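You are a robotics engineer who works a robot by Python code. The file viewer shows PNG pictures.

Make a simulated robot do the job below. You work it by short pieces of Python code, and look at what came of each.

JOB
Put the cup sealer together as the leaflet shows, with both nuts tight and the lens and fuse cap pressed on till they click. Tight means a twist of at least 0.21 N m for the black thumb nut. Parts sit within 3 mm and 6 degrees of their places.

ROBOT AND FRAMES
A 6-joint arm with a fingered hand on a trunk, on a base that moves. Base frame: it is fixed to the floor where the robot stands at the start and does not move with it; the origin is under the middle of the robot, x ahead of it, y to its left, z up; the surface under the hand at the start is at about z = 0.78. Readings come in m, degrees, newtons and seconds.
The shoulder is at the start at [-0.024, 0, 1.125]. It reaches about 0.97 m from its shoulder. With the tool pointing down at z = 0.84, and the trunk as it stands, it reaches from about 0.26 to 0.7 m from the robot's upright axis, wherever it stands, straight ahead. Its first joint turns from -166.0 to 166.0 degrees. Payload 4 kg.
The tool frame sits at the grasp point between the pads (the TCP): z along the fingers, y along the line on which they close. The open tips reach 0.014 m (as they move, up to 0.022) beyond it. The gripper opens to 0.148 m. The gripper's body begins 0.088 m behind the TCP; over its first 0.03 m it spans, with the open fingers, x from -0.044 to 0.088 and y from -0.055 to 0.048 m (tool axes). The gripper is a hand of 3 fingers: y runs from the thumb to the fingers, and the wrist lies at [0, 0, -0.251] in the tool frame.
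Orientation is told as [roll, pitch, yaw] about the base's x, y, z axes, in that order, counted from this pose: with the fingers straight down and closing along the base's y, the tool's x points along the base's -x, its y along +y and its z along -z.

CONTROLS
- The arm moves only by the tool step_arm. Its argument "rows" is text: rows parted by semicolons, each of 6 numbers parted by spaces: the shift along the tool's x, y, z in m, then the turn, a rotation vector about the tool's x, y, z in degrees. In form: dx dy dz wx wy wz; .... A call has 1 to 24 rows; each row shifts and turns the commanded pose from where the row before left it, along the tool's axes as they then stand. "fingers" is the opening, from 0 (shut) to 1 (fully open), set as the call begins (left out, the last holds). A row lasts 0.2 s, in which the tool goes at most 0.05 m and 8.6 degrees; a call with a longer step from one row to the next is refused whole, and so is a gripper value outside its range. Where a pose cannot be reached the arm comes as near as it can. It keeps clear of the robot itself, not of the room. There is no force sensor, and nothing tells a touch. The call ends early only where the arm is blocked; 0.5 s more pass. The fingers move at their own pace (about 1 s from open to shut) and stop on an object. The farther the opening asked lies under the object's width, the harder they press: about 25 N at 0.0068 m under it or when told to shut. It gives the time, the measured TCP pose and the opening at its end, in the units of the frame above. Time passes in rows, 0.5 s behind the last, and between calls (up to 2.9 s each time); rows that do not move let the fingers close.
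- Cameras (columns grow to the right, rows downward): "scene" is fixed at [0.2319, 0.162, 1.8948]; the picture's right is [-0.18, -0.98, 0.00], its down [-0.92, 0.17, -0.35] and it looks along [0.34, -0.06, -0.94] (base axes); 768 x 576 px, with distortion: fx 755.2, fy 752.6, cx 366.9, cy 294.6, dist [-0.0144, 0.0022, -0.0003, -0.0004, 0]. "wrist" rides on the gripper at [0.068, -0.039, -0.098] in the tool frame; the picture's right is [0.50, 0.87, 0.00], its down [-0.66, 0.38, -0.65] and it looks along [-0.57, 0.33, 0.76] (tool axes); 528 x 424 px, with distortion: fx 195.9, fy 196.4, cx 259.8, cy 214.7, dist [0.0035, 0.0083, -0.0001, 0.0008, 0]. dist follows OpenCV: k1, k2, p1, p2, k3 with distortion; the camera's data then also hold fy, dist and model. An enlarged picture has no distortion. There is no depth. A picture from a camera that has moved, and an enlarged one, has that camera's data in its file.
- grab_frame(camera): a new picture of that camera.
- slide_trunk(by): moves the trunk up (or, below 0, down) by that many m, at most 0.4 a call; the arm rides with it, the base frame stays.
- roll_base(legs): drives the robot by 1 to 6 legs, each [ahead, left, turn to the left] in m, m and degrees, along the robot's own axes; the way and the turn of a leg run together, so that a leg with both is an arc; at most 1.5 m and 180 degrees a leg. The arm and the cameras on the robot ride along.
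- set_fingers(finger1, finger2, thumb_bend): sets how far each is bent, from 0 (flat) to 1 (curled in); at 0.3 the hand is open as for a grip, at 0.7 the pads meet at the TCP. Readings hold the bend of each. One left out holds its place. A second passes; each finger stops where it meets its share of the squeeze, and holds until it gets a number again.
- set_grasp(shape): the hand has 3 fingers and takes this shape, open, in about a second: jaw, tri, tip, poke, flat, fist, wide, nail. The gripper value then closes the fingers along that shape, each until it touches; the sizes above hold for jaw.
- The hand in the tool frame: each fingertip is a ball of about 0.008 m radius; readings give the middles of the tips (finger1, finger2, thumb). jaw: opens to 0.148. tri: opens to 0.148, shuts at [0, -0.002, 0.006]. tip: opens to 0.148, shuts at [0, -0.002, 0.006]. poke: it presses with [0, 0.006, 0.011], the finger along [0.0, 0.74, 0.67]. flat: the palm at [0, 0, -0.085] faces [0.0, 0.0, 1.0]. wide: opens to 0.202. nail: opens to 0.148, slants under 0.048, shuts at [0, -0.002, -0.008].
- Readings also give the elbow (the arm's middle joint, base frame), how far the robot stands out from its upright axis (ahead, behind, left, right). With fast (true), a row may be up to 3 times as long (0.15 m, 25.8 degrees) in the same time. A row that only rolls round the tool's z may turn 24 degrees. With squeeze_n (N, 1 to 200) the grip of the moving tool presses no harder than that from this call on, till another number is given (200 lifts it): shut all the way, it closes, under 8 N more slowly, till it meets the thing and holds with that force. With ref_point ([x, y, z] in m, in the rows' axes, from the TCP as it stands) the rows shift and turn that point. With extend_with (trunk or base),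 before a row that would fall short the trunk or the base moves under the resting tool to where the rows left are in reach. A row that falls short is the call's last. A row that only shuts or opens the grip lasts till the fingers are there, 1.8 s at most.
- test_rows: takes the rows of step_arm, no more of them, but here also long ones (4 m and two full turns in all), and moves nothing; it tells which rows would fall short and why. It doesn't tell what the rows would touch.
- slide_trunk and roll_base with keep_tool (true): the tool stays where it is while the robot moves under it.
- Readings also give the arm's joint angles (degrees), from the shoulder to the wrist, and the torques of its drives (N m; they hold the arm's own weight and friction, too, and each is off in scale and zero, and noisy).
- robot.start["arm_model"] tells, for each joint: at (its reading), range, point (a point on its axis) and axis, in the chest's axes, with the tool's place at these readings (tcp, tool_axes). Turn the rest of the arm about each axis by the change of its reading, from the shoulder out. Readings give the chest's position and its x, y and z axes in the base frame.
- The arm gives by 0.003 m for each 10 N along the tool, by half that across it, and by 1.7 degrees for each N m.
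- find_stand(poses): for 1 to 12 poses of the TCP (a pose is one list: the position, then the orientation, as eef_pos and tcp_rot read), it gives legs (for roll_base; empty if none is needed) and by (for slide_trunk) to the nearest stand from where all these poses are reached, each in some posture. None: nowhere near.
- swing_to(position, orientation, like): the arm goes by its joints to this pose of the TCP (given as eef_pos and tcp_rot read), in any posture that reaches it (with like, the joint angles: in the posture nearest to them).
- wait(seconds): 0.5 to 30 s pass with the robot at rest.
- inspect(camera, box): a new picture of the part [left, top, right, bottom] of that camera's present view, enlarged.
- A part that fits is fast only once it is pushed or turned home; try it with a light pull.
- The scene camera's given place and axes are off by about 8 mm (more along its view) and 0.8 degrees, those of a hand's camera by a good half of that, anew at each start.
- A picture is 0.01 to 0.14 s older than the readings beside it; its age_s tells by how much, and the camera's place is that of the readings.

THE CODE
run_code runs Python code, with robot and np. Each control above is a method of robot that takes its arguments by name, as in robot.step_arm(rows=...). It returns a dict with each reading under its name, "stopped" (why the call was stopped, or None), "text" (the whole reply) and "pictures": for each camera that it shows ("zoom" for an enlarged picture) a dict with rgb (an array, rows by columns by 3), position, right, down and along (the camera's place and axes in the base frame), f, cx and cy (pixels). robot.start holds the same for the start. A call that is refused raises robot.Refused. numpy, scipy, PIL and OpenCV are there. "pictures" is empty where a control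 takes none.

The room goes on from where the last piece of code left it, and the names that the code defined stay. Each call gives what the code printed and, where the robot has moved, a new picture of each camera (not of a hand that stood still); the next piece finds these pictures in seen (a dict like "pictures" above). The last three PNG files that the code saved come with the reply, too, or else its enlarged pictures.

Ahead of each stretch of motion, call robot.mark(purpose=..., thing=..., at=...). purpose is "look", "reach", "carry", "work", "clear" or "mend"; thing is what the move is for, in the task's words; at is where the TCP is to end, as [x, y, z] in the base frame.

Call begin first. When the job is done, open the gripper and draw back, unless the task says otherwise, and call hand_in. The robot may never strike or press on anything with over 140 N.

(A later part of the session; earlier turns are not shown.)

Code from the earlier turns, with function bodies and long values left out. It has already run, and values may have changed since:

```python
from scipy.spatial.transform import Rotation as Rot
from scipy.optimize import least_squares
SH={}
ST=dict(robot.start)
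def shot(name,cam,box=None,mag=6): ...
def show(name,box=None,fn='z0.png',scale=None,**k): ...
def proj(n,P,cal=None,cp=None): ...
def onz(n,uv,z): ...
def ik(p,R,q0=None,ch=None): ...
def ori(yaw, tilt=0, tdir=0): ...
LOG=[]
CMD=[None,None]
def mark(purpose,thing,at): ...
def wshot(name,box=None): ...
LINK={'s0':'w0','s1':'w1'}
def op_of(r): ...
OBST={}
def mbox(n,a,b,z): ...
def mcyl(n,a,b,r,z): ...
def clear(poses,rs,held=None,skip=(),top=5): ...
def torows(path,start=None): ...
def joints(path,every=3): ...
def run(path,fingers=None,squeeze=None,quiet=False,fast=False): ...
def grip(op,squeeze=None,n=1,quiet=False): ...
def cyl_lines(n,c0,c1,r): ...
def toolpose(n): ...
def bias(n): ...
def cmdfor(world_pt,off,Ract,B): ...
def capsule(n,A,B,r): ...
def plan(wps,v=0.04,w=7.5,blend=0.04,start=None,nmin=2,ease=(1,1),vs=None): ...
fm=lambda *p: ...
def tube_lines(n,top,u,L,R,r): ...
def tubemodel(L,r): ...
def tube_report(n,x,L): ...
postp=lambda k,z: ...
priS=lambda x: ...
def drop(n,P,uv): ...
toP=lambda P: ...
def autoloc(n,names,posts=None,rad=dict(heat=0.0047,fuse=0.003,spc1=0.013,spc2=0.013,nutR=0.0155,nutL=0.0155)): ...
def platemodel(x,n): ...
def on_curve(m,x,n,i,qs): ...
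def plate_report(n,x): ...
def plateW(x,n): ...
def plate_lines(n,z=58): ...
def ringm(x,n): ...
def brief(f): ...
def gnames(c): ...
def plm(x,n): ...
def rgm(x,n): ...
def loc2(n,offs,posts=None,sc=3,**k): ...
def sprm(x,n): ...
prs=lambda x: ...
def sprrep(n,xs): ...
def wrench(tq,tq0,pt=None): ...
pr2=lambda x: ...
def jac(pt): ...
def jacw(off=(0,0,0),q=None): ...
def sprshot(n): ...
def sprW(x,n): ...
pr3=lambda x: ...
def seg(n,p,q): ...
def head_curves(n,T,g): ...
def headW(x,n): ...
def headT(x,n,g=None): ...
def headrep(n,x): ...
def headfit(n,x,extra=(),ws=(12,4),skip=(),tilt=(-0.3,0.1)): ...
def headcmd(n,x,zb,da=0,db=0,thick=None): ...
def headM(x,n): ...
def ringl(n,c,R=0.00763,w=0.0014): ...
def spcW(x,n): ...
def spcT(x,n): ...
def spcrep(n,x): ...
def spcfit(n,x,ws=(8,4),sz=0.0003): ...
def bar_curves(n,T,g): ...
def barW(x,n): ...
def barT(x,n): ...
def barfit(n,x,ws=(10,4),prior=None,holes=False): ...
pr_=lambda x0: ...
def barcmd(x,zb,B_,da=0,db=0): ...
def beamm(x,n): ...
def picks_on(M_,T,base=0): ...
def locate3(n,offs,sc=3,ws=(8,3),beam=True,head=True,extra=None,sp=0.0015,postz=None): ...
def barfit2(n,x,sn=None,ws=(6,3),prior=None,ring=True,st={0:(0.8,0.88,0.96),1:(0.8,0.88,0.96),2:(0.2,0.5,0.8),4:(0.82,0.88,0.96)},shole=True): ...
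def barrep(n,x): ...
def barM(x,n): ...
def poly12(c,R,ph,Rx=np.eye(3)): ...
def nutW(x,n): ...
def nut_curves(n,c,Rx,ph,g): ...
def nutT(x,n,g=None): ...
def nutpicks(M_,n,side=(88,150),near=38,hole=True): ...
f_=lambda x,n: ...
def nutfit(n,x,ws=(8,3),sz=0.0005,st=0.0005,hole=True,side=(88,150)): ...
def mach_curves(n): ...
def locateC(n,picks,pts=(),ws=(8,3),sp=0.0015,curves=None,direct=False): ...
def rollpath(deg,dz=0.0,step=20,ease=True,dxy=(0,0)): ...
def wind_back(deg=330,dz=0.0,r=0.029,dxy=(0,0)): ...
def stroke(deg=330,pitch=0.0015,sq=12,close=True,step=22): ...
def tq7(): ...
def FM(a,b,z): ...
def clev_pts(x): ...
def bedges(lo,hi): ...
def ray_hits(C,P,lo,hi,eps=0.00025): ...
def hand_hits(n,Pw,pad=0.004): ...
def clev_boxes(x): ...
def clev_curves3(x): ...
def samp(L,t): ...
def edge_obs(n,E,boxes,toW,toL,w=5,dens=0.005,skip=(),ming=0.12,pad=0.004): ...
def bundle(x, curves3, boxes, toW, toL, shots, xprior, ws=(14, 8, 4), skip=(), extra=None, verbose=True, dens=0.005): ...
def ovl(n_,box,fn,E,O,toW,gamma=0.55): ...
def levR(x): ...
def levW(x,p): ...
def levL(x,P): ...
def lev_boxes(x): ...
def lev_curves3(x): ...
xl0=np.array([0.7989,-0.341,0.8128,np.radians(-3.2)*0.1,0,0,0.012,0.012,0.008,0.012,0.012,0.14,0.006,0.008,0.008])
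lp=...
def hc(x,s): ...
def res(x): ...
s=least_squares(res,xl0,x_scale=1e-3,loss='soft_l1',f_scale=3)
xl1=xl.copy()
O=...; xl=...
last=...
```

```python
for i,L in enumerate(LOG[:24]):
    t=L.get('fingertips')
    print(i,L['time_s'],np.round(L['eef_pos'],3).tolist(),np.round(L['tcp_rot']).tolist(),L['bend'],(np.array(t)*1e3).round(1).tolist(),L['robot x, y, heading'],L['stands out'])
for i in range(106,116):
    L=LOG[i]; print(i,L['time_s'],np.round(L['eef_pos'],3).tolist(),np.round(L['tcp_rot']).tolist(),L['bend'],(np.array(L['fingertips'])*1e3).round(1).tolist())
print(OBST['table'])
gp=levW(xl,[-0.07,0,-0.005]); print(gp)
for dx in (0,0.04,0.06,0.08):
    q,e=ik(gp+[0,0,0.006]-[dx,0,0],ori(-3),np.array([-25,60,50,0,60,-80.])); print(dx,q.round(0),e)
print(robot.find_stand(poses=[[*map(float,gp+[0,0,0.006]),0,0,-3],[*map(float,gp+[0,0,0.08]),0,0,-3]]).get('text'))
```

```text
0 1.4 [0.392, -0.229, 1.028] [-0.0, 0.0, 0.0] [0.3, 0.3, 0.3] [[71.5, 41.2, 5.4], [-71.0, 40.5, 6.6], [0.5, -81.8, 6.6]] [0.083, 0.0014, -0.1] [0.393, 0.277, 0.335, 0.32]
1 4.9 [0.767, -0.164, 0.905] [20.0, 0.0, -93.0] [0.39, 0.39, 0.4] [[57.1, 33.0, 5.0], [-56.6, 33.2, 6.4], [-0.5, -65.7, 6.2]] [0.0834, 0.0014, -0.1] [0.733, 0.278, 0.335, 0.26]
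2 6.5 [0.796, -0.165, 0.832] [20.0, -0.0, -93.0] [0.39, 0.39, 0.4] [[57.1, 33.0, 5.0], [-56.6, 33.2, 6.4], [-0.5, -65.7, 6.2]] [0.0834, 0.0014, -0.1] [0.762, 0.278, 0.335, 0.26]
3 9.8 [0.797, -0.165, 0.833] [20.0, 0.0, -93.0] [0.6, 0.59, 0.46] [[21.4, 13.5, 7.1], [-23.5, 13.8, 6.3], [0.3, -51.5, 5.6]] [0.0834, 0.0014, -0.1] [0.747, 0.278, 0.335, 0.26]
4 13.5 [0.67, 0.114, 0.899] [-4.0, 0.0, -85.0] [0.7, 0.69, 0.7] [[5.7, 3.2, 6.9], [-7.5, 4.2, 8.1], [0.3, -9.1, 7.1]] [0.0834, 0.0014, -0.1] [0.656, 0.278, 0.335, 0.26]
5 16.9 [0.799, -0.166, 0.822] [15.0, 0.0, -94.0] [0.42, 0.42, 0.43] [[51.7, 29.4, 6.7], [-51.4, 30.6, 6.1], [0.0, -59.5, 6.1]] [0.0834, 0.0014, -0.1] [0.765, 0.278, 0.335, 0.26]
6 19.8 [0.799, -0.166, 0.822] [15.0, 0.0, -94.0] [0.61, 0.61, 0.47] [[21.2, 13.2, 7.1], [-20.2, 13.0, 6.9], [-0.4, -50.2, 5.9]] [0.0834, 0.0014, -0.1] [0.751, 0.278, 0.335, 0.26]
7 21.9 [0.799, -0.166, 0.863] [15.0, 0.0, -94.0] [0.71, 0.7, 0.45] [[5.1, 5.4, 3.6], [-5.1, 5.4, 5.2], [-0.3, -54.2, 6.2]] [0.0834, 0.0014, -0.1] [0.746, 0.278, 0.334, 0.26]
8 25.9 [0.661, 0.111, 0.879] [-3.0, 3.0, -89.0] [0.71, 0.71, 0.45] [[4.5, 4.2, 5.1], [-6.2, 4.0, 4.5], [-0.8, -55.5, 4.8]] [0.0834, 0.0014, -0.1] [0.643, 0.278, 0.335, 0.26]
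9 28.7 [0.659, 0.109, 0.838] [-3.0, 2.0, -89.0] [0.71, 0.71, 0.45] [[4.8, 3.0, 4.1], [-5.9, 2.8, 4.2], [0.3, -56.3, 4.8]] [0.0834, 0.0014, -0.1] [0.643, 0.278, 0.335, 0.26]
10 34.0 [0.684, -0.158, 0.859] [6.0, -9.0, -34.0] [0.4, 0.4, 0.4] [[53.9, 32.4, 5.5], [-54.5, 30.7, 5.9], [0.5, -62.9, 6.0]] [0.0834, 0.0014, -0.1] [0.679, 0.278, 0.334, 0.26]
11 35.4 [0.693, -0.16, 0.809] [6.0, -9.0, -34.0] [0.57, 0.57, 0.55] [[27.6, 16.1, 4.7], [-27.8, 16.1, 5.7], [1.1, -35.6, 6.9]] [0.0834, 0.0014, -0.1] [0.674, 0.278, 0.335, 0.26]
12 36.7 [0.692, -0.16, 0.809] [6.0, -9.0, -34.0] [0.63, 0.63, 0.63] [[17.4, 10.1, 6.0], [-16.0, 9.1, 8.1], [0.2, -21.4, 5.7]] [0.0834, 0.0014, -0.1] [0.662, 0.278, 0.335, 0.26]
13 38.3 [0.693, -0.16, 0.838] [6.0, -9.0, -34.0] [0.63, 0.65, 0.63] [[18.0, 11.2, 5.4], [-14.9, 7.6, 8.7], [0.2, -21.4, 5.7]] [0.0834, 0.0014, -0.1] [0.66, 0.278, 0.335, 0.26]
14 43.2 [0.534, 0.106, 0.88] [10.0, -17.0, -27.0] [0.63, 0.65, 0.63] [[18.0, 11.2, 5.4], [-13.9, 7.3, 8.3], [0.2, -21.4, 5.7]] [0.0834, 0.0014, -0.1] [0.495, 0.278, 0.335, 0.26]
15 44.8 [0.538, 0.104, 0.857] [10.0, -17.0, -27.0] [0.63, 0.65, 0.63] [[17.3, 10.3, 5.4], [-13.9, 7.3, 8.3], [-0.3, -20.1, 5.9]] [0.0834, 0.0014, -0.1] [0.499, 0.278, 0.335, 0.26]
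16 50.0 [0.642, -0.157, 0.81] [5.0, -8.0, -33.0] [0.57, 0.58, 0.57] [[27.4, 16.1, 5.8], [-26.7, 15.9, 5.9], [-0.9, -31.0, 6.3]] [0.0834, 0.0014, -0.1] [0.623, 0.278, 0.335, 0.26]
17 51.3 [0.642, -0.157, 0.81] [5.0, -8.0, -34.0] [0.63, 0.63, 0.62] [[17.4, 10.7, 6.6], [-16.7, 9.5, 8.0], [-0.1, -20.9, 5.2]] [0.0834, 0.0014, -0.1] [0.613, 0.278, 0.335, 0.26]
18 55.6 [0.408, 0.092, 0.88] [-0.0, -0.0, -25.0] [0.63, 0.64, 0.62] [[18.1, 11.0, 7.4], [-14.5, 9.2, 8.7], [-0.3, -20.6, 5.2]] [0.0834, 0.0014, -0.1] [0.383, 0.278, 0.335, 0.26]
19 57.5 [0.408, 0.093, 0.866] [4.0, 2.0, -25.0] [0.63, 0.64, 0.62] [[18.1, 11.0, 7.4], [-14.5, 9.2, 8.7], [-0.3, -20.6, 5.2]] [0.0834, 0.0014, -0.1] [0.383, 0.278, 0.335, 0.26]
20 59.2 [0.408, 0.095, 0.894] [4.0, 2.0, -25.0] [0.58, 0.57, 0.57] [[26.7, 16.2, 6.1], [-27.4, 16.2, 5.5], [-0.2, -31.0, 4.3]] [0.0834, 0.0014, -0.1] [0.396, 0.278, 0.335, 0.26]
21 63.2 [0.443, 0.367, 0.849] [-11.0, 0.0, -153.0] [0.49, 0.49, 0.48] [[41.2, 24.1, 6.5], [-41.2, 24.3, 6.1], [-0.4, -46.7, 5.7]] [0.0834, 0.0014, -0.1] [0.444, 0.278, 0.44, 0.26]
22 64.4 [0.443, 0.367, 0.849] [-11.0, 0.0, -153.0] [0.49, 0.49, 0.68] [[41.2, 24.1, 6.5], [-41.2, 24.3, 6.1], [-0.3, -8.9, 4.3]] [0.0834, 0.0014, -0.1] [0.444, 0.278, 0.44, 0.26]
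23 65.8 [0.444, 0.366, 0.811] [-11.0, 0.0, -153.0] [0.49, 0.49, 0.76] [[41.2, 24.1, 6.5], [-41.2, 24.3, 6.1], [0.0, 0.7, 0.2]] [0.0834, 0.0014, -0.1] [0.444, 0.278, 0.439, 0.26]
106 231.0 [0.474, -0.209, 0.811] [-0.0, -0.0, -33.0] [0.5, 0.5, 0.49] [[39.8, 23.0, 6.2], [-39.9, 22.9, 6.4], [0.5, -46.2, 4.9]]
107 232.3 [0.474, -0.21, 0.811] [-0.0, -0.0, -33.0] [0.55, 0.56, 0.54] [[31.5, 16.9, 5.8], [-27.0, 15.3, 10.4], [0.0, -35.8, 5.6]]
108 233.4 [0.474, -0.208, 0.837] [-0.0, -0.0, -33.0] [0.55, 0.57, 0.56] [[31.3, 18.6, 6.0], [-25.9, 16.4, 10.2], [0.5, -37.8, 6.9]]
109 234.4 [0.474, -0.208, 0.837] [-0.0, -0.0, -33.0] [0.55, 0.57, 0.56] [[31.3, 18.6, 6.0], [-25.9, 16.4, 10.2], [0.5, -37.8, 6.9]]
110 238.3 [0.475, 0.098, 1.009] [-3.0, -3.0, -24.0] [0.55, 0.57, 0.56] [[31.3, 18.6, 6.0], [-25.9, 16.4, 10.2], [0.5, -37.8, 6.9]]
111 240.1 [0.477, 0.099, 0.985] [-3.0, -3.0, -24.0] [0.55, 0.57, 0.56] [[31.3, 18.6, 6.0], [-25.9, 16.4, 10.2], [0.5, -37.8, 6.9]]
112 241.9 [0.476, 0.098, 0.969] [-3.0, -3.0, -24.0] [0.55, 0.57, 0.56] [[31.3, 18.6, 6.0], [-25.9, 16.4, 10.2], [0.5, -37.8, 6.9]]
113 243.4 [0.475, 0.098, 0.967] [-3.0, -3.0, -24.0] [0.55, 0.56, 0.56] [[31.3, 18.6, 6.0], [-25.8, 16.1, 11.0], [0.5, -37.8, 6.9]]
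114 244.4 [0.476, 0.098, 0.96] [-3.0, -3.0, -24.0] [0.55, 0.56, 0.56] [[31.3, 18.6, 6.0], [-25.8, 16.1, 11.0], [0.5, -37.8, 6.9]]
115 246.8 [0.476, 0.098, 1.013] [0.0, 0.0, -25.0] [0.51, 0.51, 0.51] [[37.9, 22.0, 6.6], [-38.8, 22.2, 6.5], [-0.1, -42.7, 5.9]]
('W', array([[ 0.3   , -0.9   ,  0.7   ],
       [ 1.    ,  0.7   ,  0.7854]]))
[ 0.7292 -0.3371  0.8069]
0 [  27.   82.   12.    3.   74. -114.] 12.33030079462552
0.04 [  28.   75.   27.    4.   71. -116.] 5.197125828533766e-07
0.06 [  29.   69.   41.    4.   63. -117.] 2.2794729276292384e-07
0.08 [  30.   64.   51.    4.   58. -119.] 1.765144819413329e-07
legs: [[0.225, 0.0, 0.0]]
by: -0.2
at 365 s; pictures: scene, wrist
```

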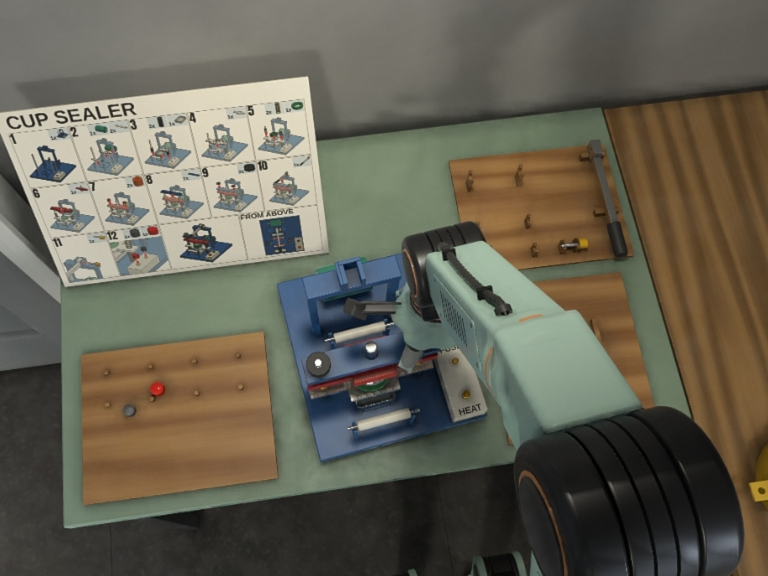

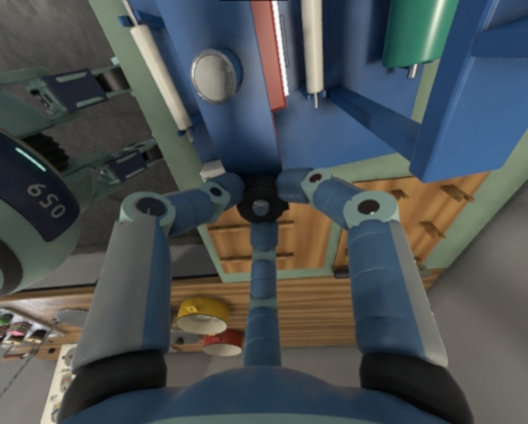

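```python
mcyl('nutRm',0,-70,16,(156.7,171.2))
mbox('clevis',(82.2,113.9),(-15,18.6),(187,211.7))
lyaw=np.degrees(xl[3]/0.1); print(lyaw)
capsule('lhandle',levW(xl,[-0.145,0,-0.005]),levW(xl,[-0.181,0,-0.005]),0.0125)
capsule('lshaft',levW(xl,[-0.135,0,-0.005]),levW(xl,[-0.01,0,-0.005]),0.0065)
capsule('lhead',levW(xl,[-0.003,0,0]),levW(xl,[0.003,0,0]),0.017)
capsule('lblock',levW(xl,[-0.112,-0.018,-0.019]),levW(xl,[-0.112,0.018,-0.019]),0.009)
capsule('pin',[0.644,-0.2425,0.8026],[0.6415,-0.283,0.8026],0.012)
# where is the support block under the shaft?
print((levL(xl,np.array([onz('s117',q,0.8003) for q in [(3576,1247),(3583,1276),(3712,1233),(3721,1262)]]))*1e3).round(1))
Rl=ori(lyaw,12,180+lyaw)
GL=np.array([-0.073,0,-0.0045])
pl=levW(xl,GL)-Rl@np.array([0,-0.0042,0.006])
prel=pl+np.array([0.0015,0.0012,0.0])-Rl[:,2]*0.030
up1=CMD[0]+[0,0,0.028]
Pa=[tuple(CMD)]+plan([(up1,CMD[1])],v=0.012,ease=(1,0))
Pb=plan([(up1+[0.008,-0.06,0.012],ori(-116),0.04),(prel+[-0.03,0.03,0.07],ori(-18,10.5,175),0.06),(prel,Rl)],v=0.04,w=8.3,start=Pa[-1])
joints(Pa+Pb); clear(Pa,0.030,skip=('nutRm',)); clear(Pb,0.030); clear([(pl,Rl)],0.030,top=7); clear([(pl,Rl)],0.0167,top=7)
joints([(prel,Rl),(pl,Rl)])
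rows,_=torows(Pa+Pb); print(len(rows))
r=robot.test_rows(rows='; '.join(torows([Pa[-1],Pb[3],Pb[8],Pb[12],Pb[-1],(pl,Rl)])[0])); print(r['text'][:600])
```

```text
-2.9303919493477597
[[-100.7   19.1  -11.5]
 [-109.5   19.2  -11.5]
 [-101.2  -18.7  -11.5]
 [-110.1  -19.1  -11.5]]
21 rows; q end [  28.   65.   45.   11.   53. -121.] min [  -4.   12.   45.   -1.   41. -121.] max [ 28.  65. 117.  11.  53.  45.] maxstep [ 4.  6.  8.  1.  2. 12.] err 0.0
clear: [('bar', np.float64(2.3), 'th2', 0), ('postR', np.float64(14.9), 'f22', 0), ('spcRm', np.float64(19.2), 'f22', 0), ('beam', np.float64(26.0), 'f11', 0), ('plunger', np.float64(30.0), 'th1', 0)]
clear: [('lshaft', np.float64(17.5), 'f12', 16), ('nutRm', np.float64(19.1), 'th2', 0), ('postR', np.float64(19.4), 'th2', 0), ('lblock', np.float64(22.6), 'f12', 16), ('lhandle', np.float64(30.3), 'f12', 16)]
clear: [('lblock', np.float64(-2.0), 'f12', 0), ('lshaft', np.float64(5.0), 'f12', 0), ('table', np.float64(8.6), 'f12', 0), ('lhandle', np.float64(19.8), 'f11', 0), ('lhead', np.float64(21.2), 'f22', 0), ('pin', np.float64(30.2), 'f11', 0), ('base', np.float64(255.5), 'f10', 0)]
clear: [('lshaft', np.float64(-2.0), 'th2', 0), ('lblock', np.float64(6.5), 'f12', 0), ('table', np.float64(11.0), 'f12', 0), ('lhandle', np.float64(24.6), 'f11', 0), ('lhead', np.float64(27.3), 'f22', 0), ('pin', np.float64(39.2), 'f11', 0), ('base', np.float64(261.1), 'f10', 0)]
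2 rows; q end [  28.   69.   41.   11.   53. -120.] min [  28.   65.   41.   11.   53. -121.] max [  28.   69.   45.   11.   53. -120.] maxstep [0. 4. 4. 0. 0. 0.] err 0.0
21
every row is in reach
fingertips at the last pose, as now bent (base frame): [[0.706, -0.325, 0.803], [0.74, -0.323, 0.81], [0.723, -0.354, 0.807]]
at 365 s; pictures: scene, wrist
```

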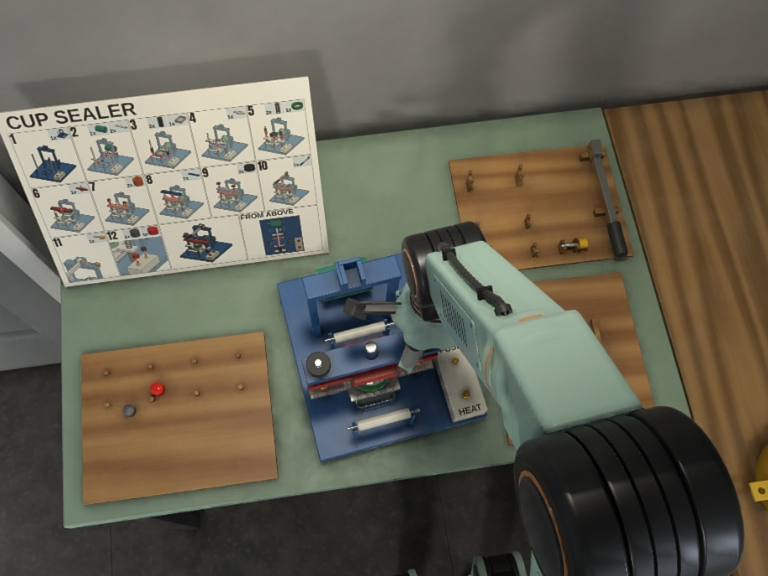

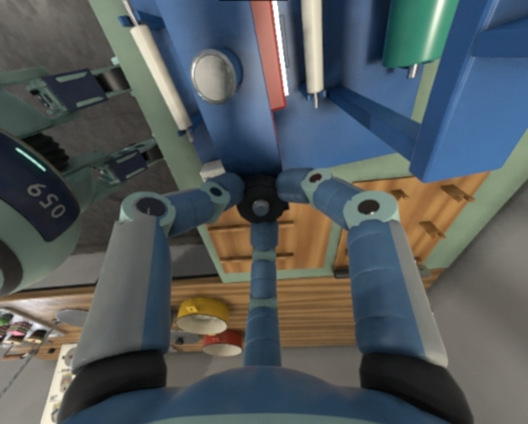

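```python
capsule('lblock',levW(xl,[-0.1055,-0.017,-0.0165]),levW(xl,[-0.1055,0.017,-0.0165]),0.0068)
GL=np.array([-0.064,0,-0.0045])
pl=levW(xl,GL)-Rl@np.array([0,-0.0042,0.006])
prel=pl+np.array([0.0015,0.0012,0.0])-Rl[:,2]*0.030
Pb=plan([(up1+[0.008,-0.06,0.012],ori(-116),0.04),(prel+[-0.03,0.03,0.07],ori(-18,10.5,175),0.06),(prel,Rl)],v=0.04,w=8.3,start=Pa[-1])
joints(Pa+Pb+[(pl,Rl)]); clear(Pb,0.029); clear([(pl,Rl)],0.029,top=7)
r=robot.test_rows(rows='; '.join(torows([Pa[-1],Pb[3],Pb[8],Pb[12],Pb[-1],(pl,Rl)])[0])); print(r['text'][:200])
assert 'every row' in r['text']
mark('clear','black thumb nut',up1)
run(Pa,fingers=op_of(0.029),quiet=True)
mark('reach','lever',pl)
run(Pb)
wshot('w118'); shot('s118','scene',[250,100,700,480]); LINK['s118']='w118'
n='w118'
show(n,None,'z0.png',lines=[proj(n,levW(xl,e)) for e in lev_curves3(xl)])
show('s118',[1600,1400,3000,2800],'z1.png',gamma=0.8,lines=mach_curves('s118'))
```

```text
22 rows; q end [  28.   72.   35.   10.   56. -119.] min [  -4.   12.   35.   -1.   41. -120.] max [ 28.  72. 117.  10.  56.  45.] maxstep [ 4.  6.  9.  1.  2. 12.] err 0.0
clear: [('lshaft', np.float64(17.3), 'f12', 16), ('postR', np.float64(18.9), 'th2', 0), ('nutRm', np.float64(19.0), 'th2', 0), ('lblock', np.float64(23.5), 'f12', 16), ('lhead', np.float64(29.7), 'f22', 16)]
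clear: [('lblock', np.float64(0.8), 'f12', 0), ('lshaft', np.float64(4.5), 'f12', 0), ('table', np.float64(8.8), 'f12', 0), ('lhead', np.float64(13.9), 'f22', 0), ('lhandle', np.float64(26.8), 'f11', 0), ('pin', np.float64(37.7), 'f11', 0), ('base', np.float64(257.0), 'f10', 0)]
every row is in reach
fingertips at the last pose, as now bent (base frame): [[0.715, -0.326, 0.803], [0.749, -0.323, 0.81], [0.732, -0.355, 0.807]]
t=371.3 p=[ 0.7255 -0.3341  0.8409] rot=[0.1, -12.1, -3.2] gap=0.0415 bend=[0.59, 0.58, 0.59] stop=None
   err mm=[-3.9 -2.4 -1.7] deg=[ 0.09 -0.11 -0.25]
   q=[28.3, 67.0, 0.0, 40.6, 10.5, 55.1, -119.8] tq=[1.98, -27.17, -0.5, -7.2, -0.11, -0.21, -0.21]
   tips=[[0.0251, 0.0135, 0.0062], [-0.0263, 0.0151, 0.0058], [0.0002, -0.0298, 0.0061]] chest=[0.0284, 0.0003, 1.1301]
w118 mount as told [ 0.0691 -0.0375 -0.0984] [ 0.03  0.02 -0.01]
at 371 s; pictures: scene, wrist, z0.png, z1.png
```

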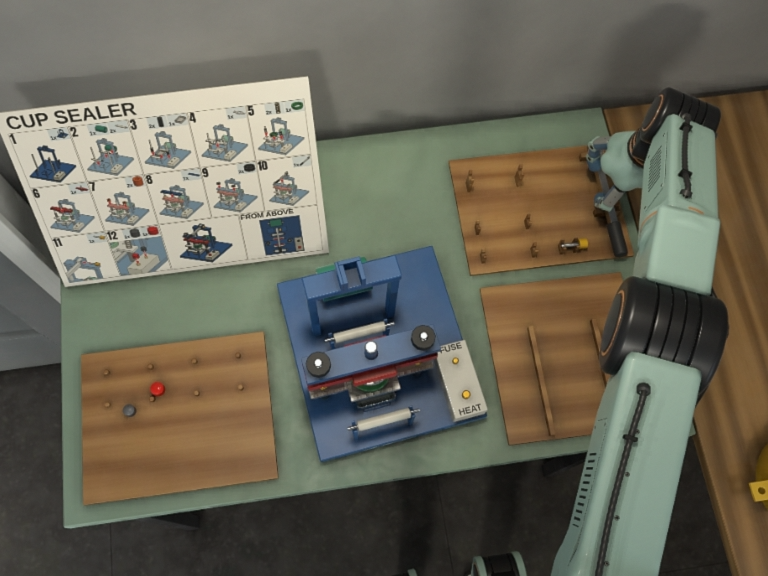

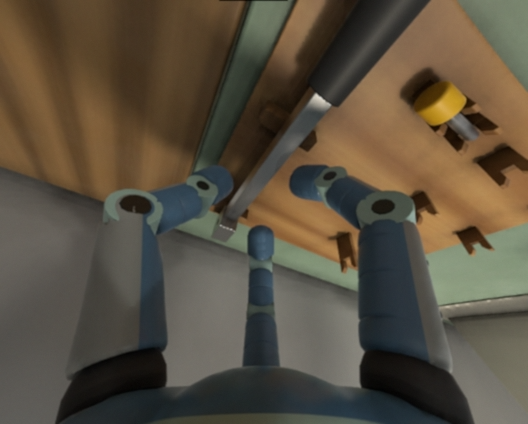

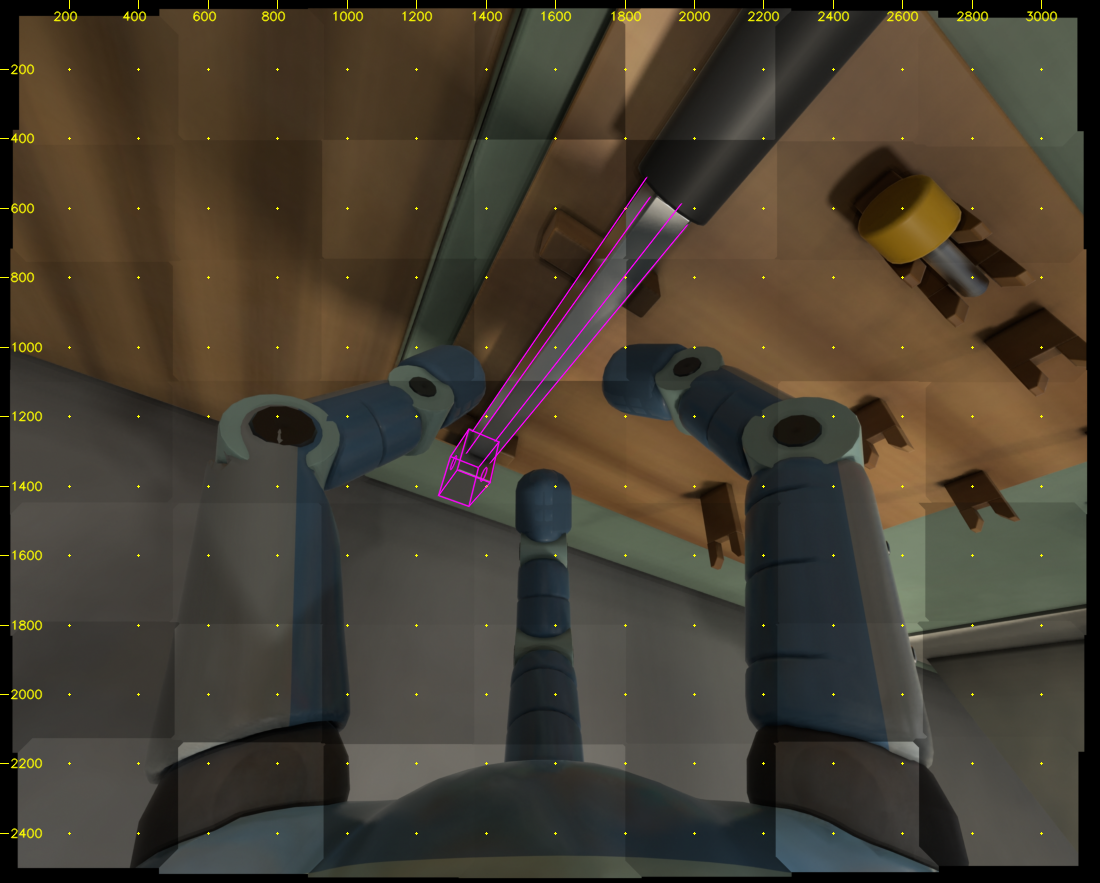

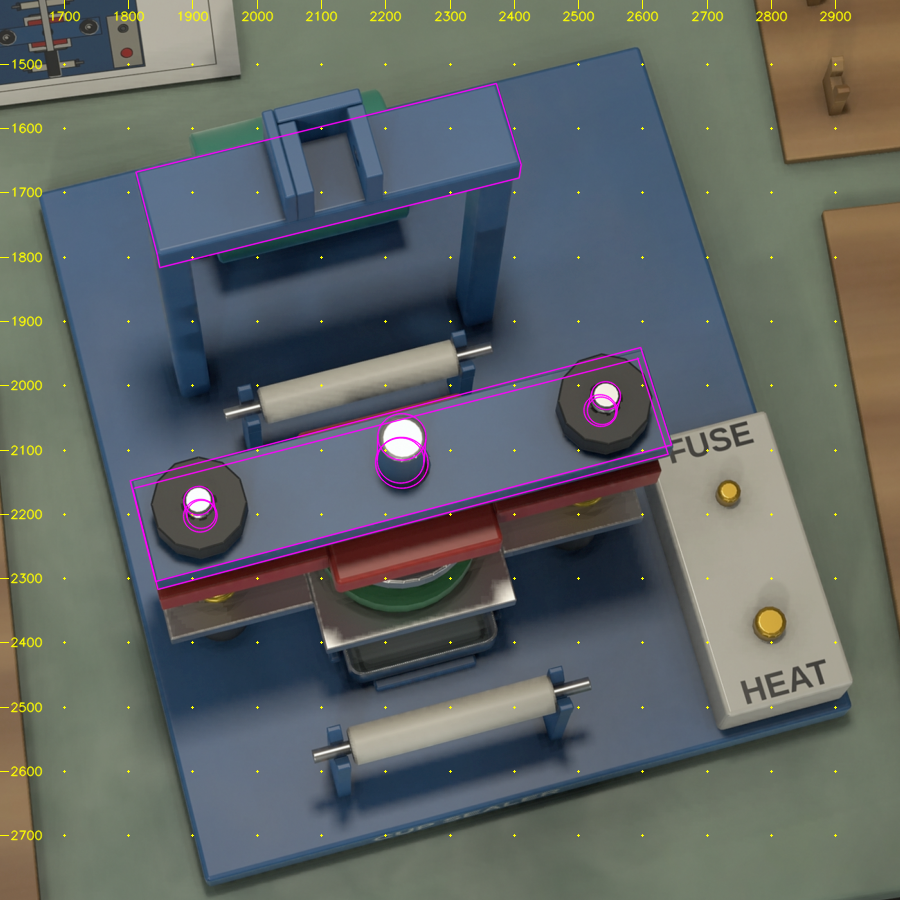

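```python
xl2=np.array(xl); xl2[6:15]=np.array([13,12.8,8,11.9,11.9,134.6,6,11.9,2.0])/1e3
xlb,O=bundle(xl2,lev_curves3,lev_boxes,levW,levL,{'s117':(1,1),'w113':(0.0008,0.1),'w62':(0.001,0.15),'w61':(0.001,0.15),'w114':(0.0008,0.1),'w118':(0.002,0.15)},lambda x:np.r_[(x-xl2)[:5]/0.003,x[5]/0.00005,(x-xl2)[6:]/0.0005],ws=(12,6,3))
ovl('w118',[1200,1150,1560,1510],'z0.png',lev_curves3(xlb),O,lambda p:levW(xlb,p),gamma=0.5)
Lh=cyl_lines(n,levW(xlb,[-0.191,0,-0.005]),levW(xlb,[-0.1346,0,-0.005]),0.012)
show(n,[1480,300,2300,1100],'z1.png',gamma=0.5,lines=Lh+[proj(n,levW(xlb,e)) for e in lev_curves3(xlb)])
show(n,[2350,380,3130,1150],'z2.png',gamma=0.5)
```

```text
x [ 799.05 -340.82  812.06   -5.17   -0.07    0.02   12.85   12.84    7.88   11.8    11.81  134.6     5.92   11.42    1.61] 
sd [0.46 0.37 0.8  0.16 0.32 0.03 0.22 0.22 0.06 0.21 0.19 0.5  0.05 0.24 0.22]
s117 69 [ 0. -0.  0.] [ 0. -0.  0.]
w113 20 [ 0.35 -0.66 -0.44] [ 0.07 -0.03  0.04]
w62 26 [-0.   -0.15  0.59] [-0.02 -0.01  0.  ]
w61 19 [-0.31  0.34 -0.09] [0.05 0.08 0.09]
w114 50 [ 0.45 -0.23  0.09] [-0.05 -0.02  0.07]
w118 65 [ 0.71 -0.28 -0.23] [-0.04 -0.07  0.01]
at 371 s; pictures: z0.png, z1.png, z2.png
```

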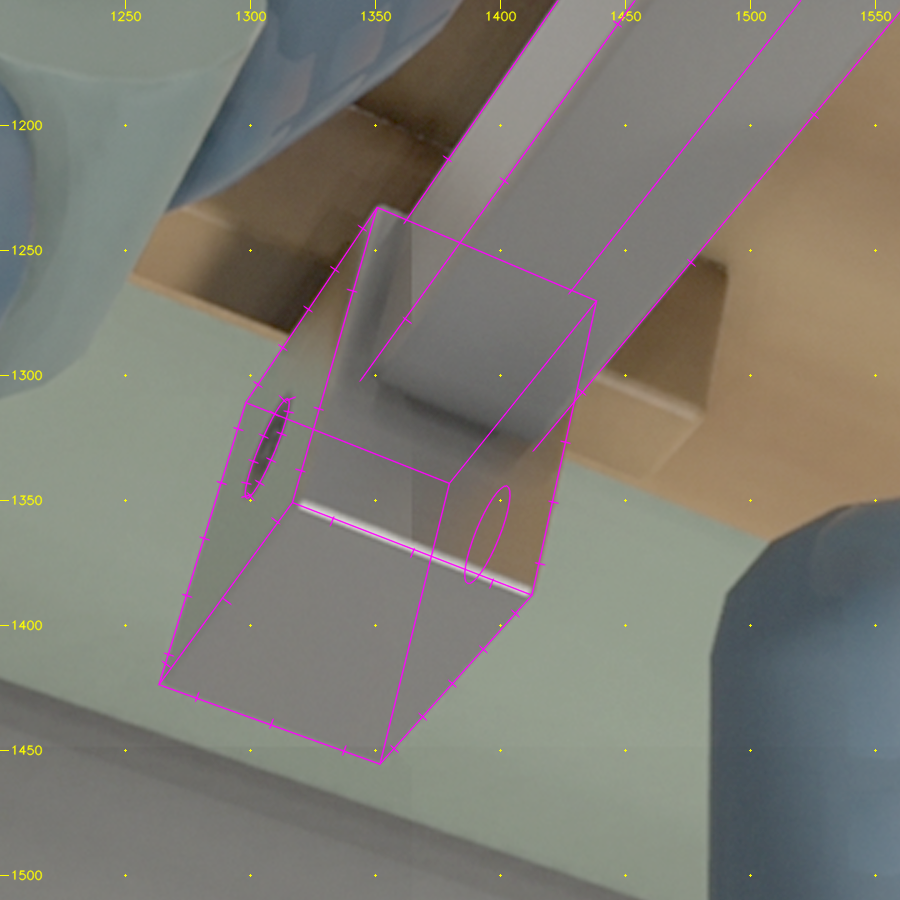

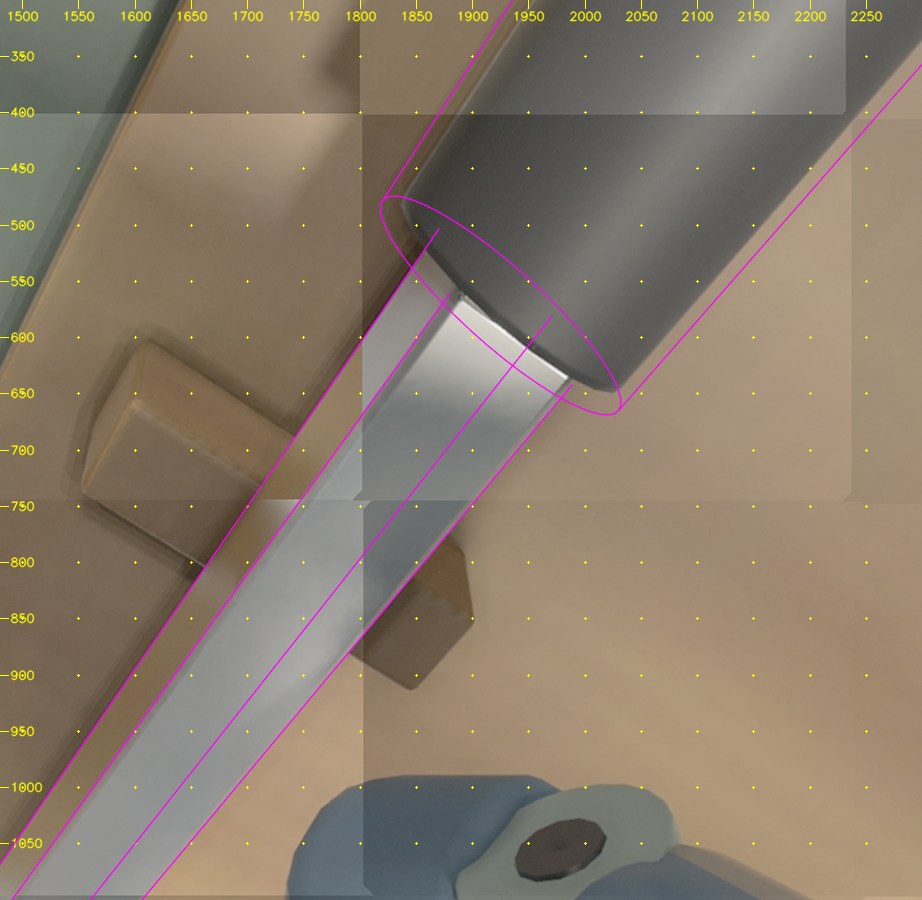

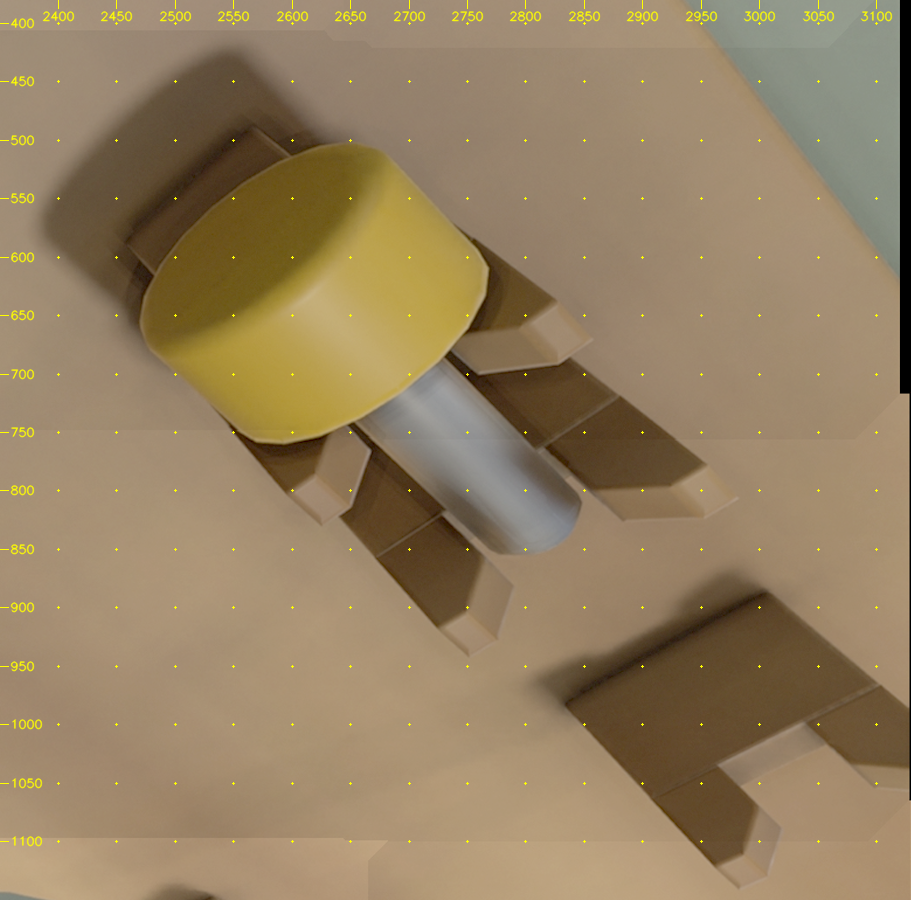

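```python
xl=xlb.copy()
print((levL(xl,np.array([onz(n,q,0.8003) for q in [(1598,655),(1553,735),(1900,855),(1846,912)]]))*1e3).round(1))
B=bias(n); print(B[0]*1e3,np.degrees(Rot.from_matrix(B[1]).as_rotvec()))
GL=np.array([-0.062,0,-0.0045])
lyaw=np.degrees(xl[3]/0.1); Rl=ori(lyaw,12,180+lyaw)
pg,Rg=cmdfor(levW(xl,GL),np.array([0,-0.0042,0.006]),Rl,B)
print((pg-CMD[0])*1e3)
clear([(pg+B[0],Rl)],0.029,top=4)
P=plan([(pg-Rl[:,2]*0.014,Rg,0.008),(pg,Rg)],v=0.011)
joints(P)
run(P)
wshot('w119'); n='w119'
def levfit_hand(n,x,ws=(12,6,3),sp=0.003,sa=3.0,sr=3.0,verbose=True):
    x0=x.copy()
    pri=lambda x:np.r_[(x-x0)[:3]/sp,(x-x0)[3:5]/(np.radians(sa)*0.1),(x-x0)[5]/(np.radians(sr)*0.01),(x-x0)[6:]/0.00002]
    return bundle(x,lev_curves3,lev_boxes,levW,levL,{n:(1e-6,1e-4)},pri,ws=ws,verbose=verbose,dens=0.004)
xq,O=levfit_hand(n,xl,sa=0.3,sr=0.2)
tp,tR=toolpose(n); print('grip point in tool',(tR.T@(levW(xq,GL)-tp)*1e3).round(2))
show(n,[1150,500,2300,1650],'z0.png',gamma=0.5,lines=[proj(n,levW(xq,e)) for e in lev_curves3(xq)])
```

```text
[[-110.7  -19.7  -11.6]
 [-101.3  -19.6  -11.7]
 [-110.3   19.4  -11.7]
 [-101.6   19.2  -11.7]]
[-3.1798 -2.7185 -1.9665] [ 0.0526 -0.1712 -0.2363]
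[  9.8943   1.03   -27.2849]
clear: [('lblock', np.float64(2.4), 'f12', 0), ('lshaft', np.float64(4.5), 'f12', 0), ('table', np.float64(8.9), 'f12', 0), ('lhead', np.float64(12.1), 'f22', 0)]
5 rows; q end [  27.   73.   32.   10.   58. -119.] min [  27.   68.   32.   10.   56. -119.] max [  28.   73.   39.   10.   58. -119.] maxstep [0. 2. 2. 0. 1. 0.] err 0.0
t=372.5 p=[ 0.7372 -0.3329  0.8143] rot=[0.1, -12.1, -3.2] gap=0.0415 bend=[0.59, 0.58, 0.59] stop=None
   err mm=[-2.1 -2.3 -1. ] deg=[ 0.14 -0.28 -0.45]
   q=[27.7, 72.6, 0.0, 33.1, 10.0, 56.9, -118.6] tq=[1.99, -28.16, -0.56, -6.88, -0.03, -0.35, -0.29]
   tips=[[0.0251, 0.0135, 0.0062], [-0.0263, 0.0151, 0.0058], [0.0002, -0.0298, 0.0061]] chest=[0.0285, 0.0003, 1.1301]
w119 mount as told [ 0.0692 -0.0393 -0.0985] [0.   0.13 0.  ]
x [ 799.32 -340.96  811.84   -5.07   -0.02    0.02   12.85   12.84    7.88   11.8    11.81  134.6     5.92   11.42    1.61] 
sd [0.58 0.1  0.32 0.14 0.35 0.03 0.02 0.02 0.02 0.02 0.02 0.02 0.02 0.02 0.02]
w119 69 [-0.  0.  0.] [-0. -0. -0.]
grip point in tool [ 1.   -4.91  6.91]
at 373 s; pictures: scene, wrist, z0.png
```

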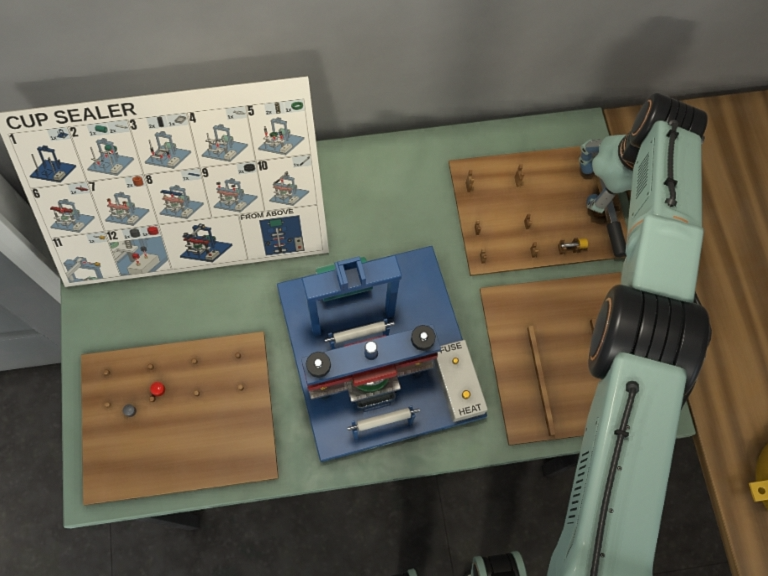

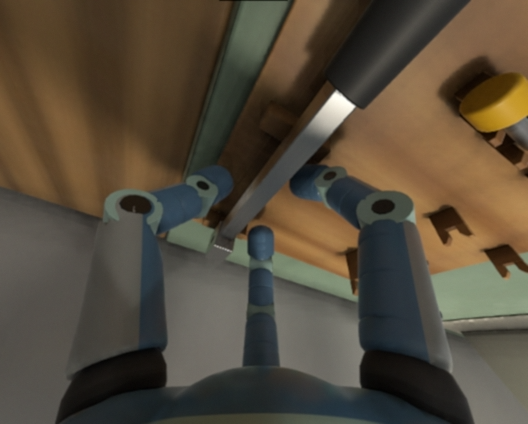

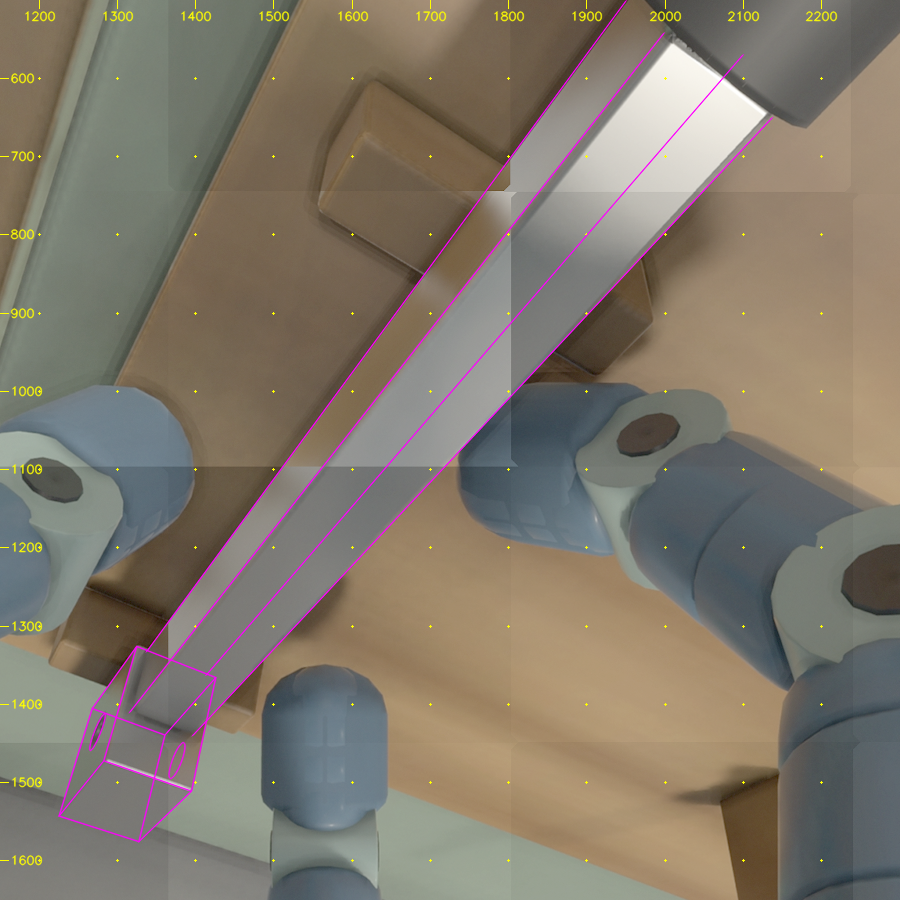

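```python
run([(CMD[0]+[0,-0.0003,-0.0013],CMD[1])],quiet=True)
grip(0,squeeze=16)
wshot('w120'); n='w120'
xq,O=levfit_hand(n,xq,sa=2,sr=5)
def levtool(n,x):
    tp,tR=toolpose(n); return tR.T@(x[:3]-tp), tR.T@levR(x)
tp,tR=toolpose(n); print('grip point in tool',(tR.T@(levW(xq,GL)-tp)*1e3).round(2),'ypr',np.degrees([xq[3]/0.1,xq[4]/0.1,xq[5]/0.01]))
show(n,[1150,500,2300,1650],'z0.png',gamma=0.5,lines=[proj(n,levW(xq,e)) for e in lev_curves3(xq)])
```

```text
t=374.5 p=[ 0.7378 -0.3319  0.8142] rot=[0.1, -12.2, -3.2] gap=0.0159 bend=[0.65, 0.67, 0.65] stop=None
   err mm=[-1.5 -1.   0.2] deg=[ 0.14 -0.38 -0.45]
   q=[27.6, 72.8, 0.0, 33.1, 10.1, 56.7, -118.6] tq=[2.8, -27.97, -0.26, -7.16, -0.15, -0.27, -0.25]
   tips=[[0.0147, 0.0083, 0.0057], [-0.0115, 0.0073, 0.0075], [-0.0013, -0.0178, 0.0058]] chest=[0.0284, 0.0004, 1.1301]
w120 mount as told [ 0.0701 -0.0389 -0.097 ] [ 0.07  0.15 -0.04]
x [ 799.45 -340.96  813.94   -5.11    0.12   -0.02   12.85   12.84    7.88   11.8    11.81  134.6     5.92   11.42    1.61] 
sd [0.71 0.11 0.38 0.23 0.55 0.06 0.02 0.02 0.02 0.02 0.02 0.02 0.02 0.02 0.02]
w120 53 [-0. -0. -0.] [0. 0. 0.]
grip point in tool [ 0.94 -5.91  4.57] ypr [-2.9303  0.0697 -0.1269]
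at 375 s; pictures: scene, wrist, z0.png
```

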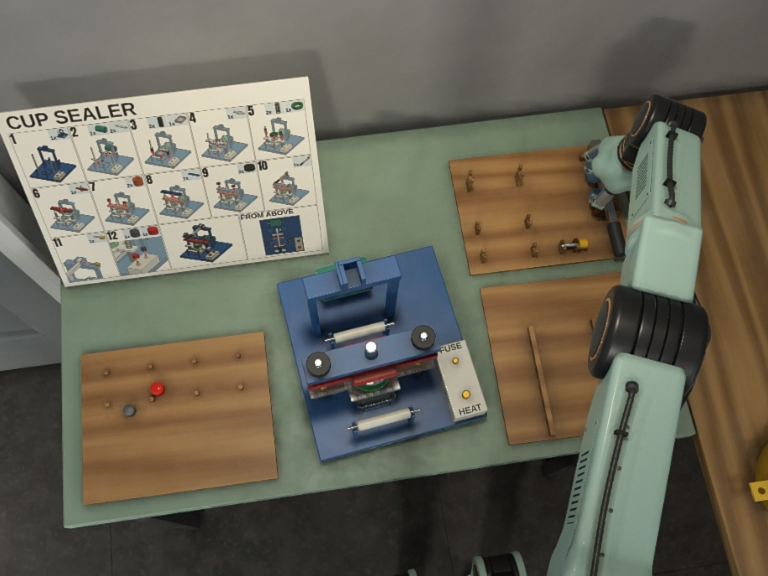

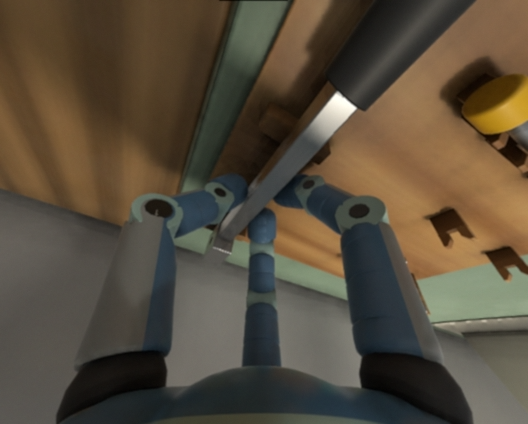

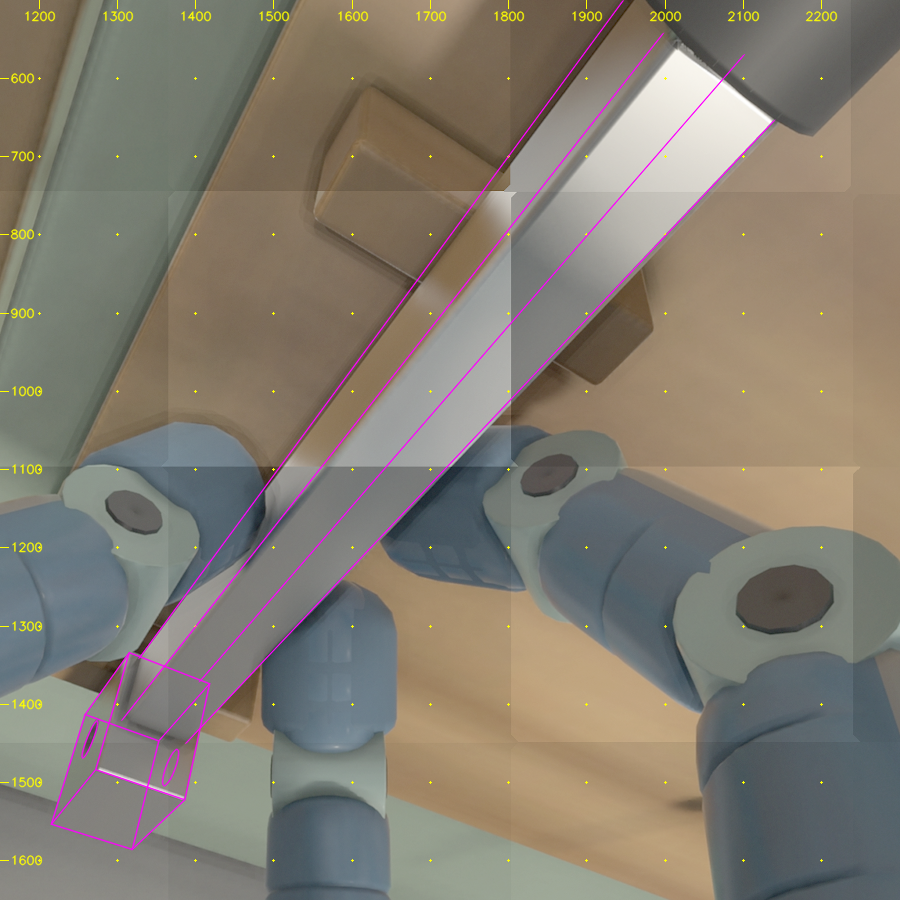

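```python
tqg=ST['joint torques']
mark('carry','lever',fm(30,4,201))
run(plan([(CMD[0]+[-0.004,0.002,0.035],CMD[1])],v=0.012,ease=(1,1)))
wshot('w121'); n='w121'
ht,hR=levtool('w120',xq); tp,tR=toolpose(n)
def levx(P,R,x): 
    e=Rot.from_matrix(R).as_euler('ZYX'); y=np.array(x); y[:3]=P; y[3]=e[0]*0.1; y[4]=e[1]*0.1; y[5]=e[2]*0.01; return y
xp=levx(tp+tR@ht,tR@hR,xq)
show(n,[1150,400,2300,1650],'z0.png',gamma=0.5,lines=[proj(n,levW(xp,e)) for e in lev_curves3(xp)])
```

```text
t=376.0 p=[ 0.7328 -0.332   0.8486] rot=[0.1, -12.2, -3.2] gap=0.0134 bend=[0.71, 0.71, 0.65] stop=None
   err mm=[-2.5 -3.1 -0.4] deg=[ 0.14 -0.38 -0.45]
   q=[27.9, 67.4, 0.0, 38.5, 10.2, 56.7, -118.9] tq=[2.38, -28.62, -0.44, -8.26, -0.01, -0.29, -0.23]
   tips=[[0.0077, 0.0049, 0.0028], [-0.005, 0.0059, 0.004], [-0.0008, -0.0169, 0.0064]] chest=[0.0285, 0.0003, 1.1301]
w121 mount as told [ 0.0693 -0.0379 -0.0976] [0.07 0.14 0.01]
at 376 s; pictures: scene, wrist, z0.png
```

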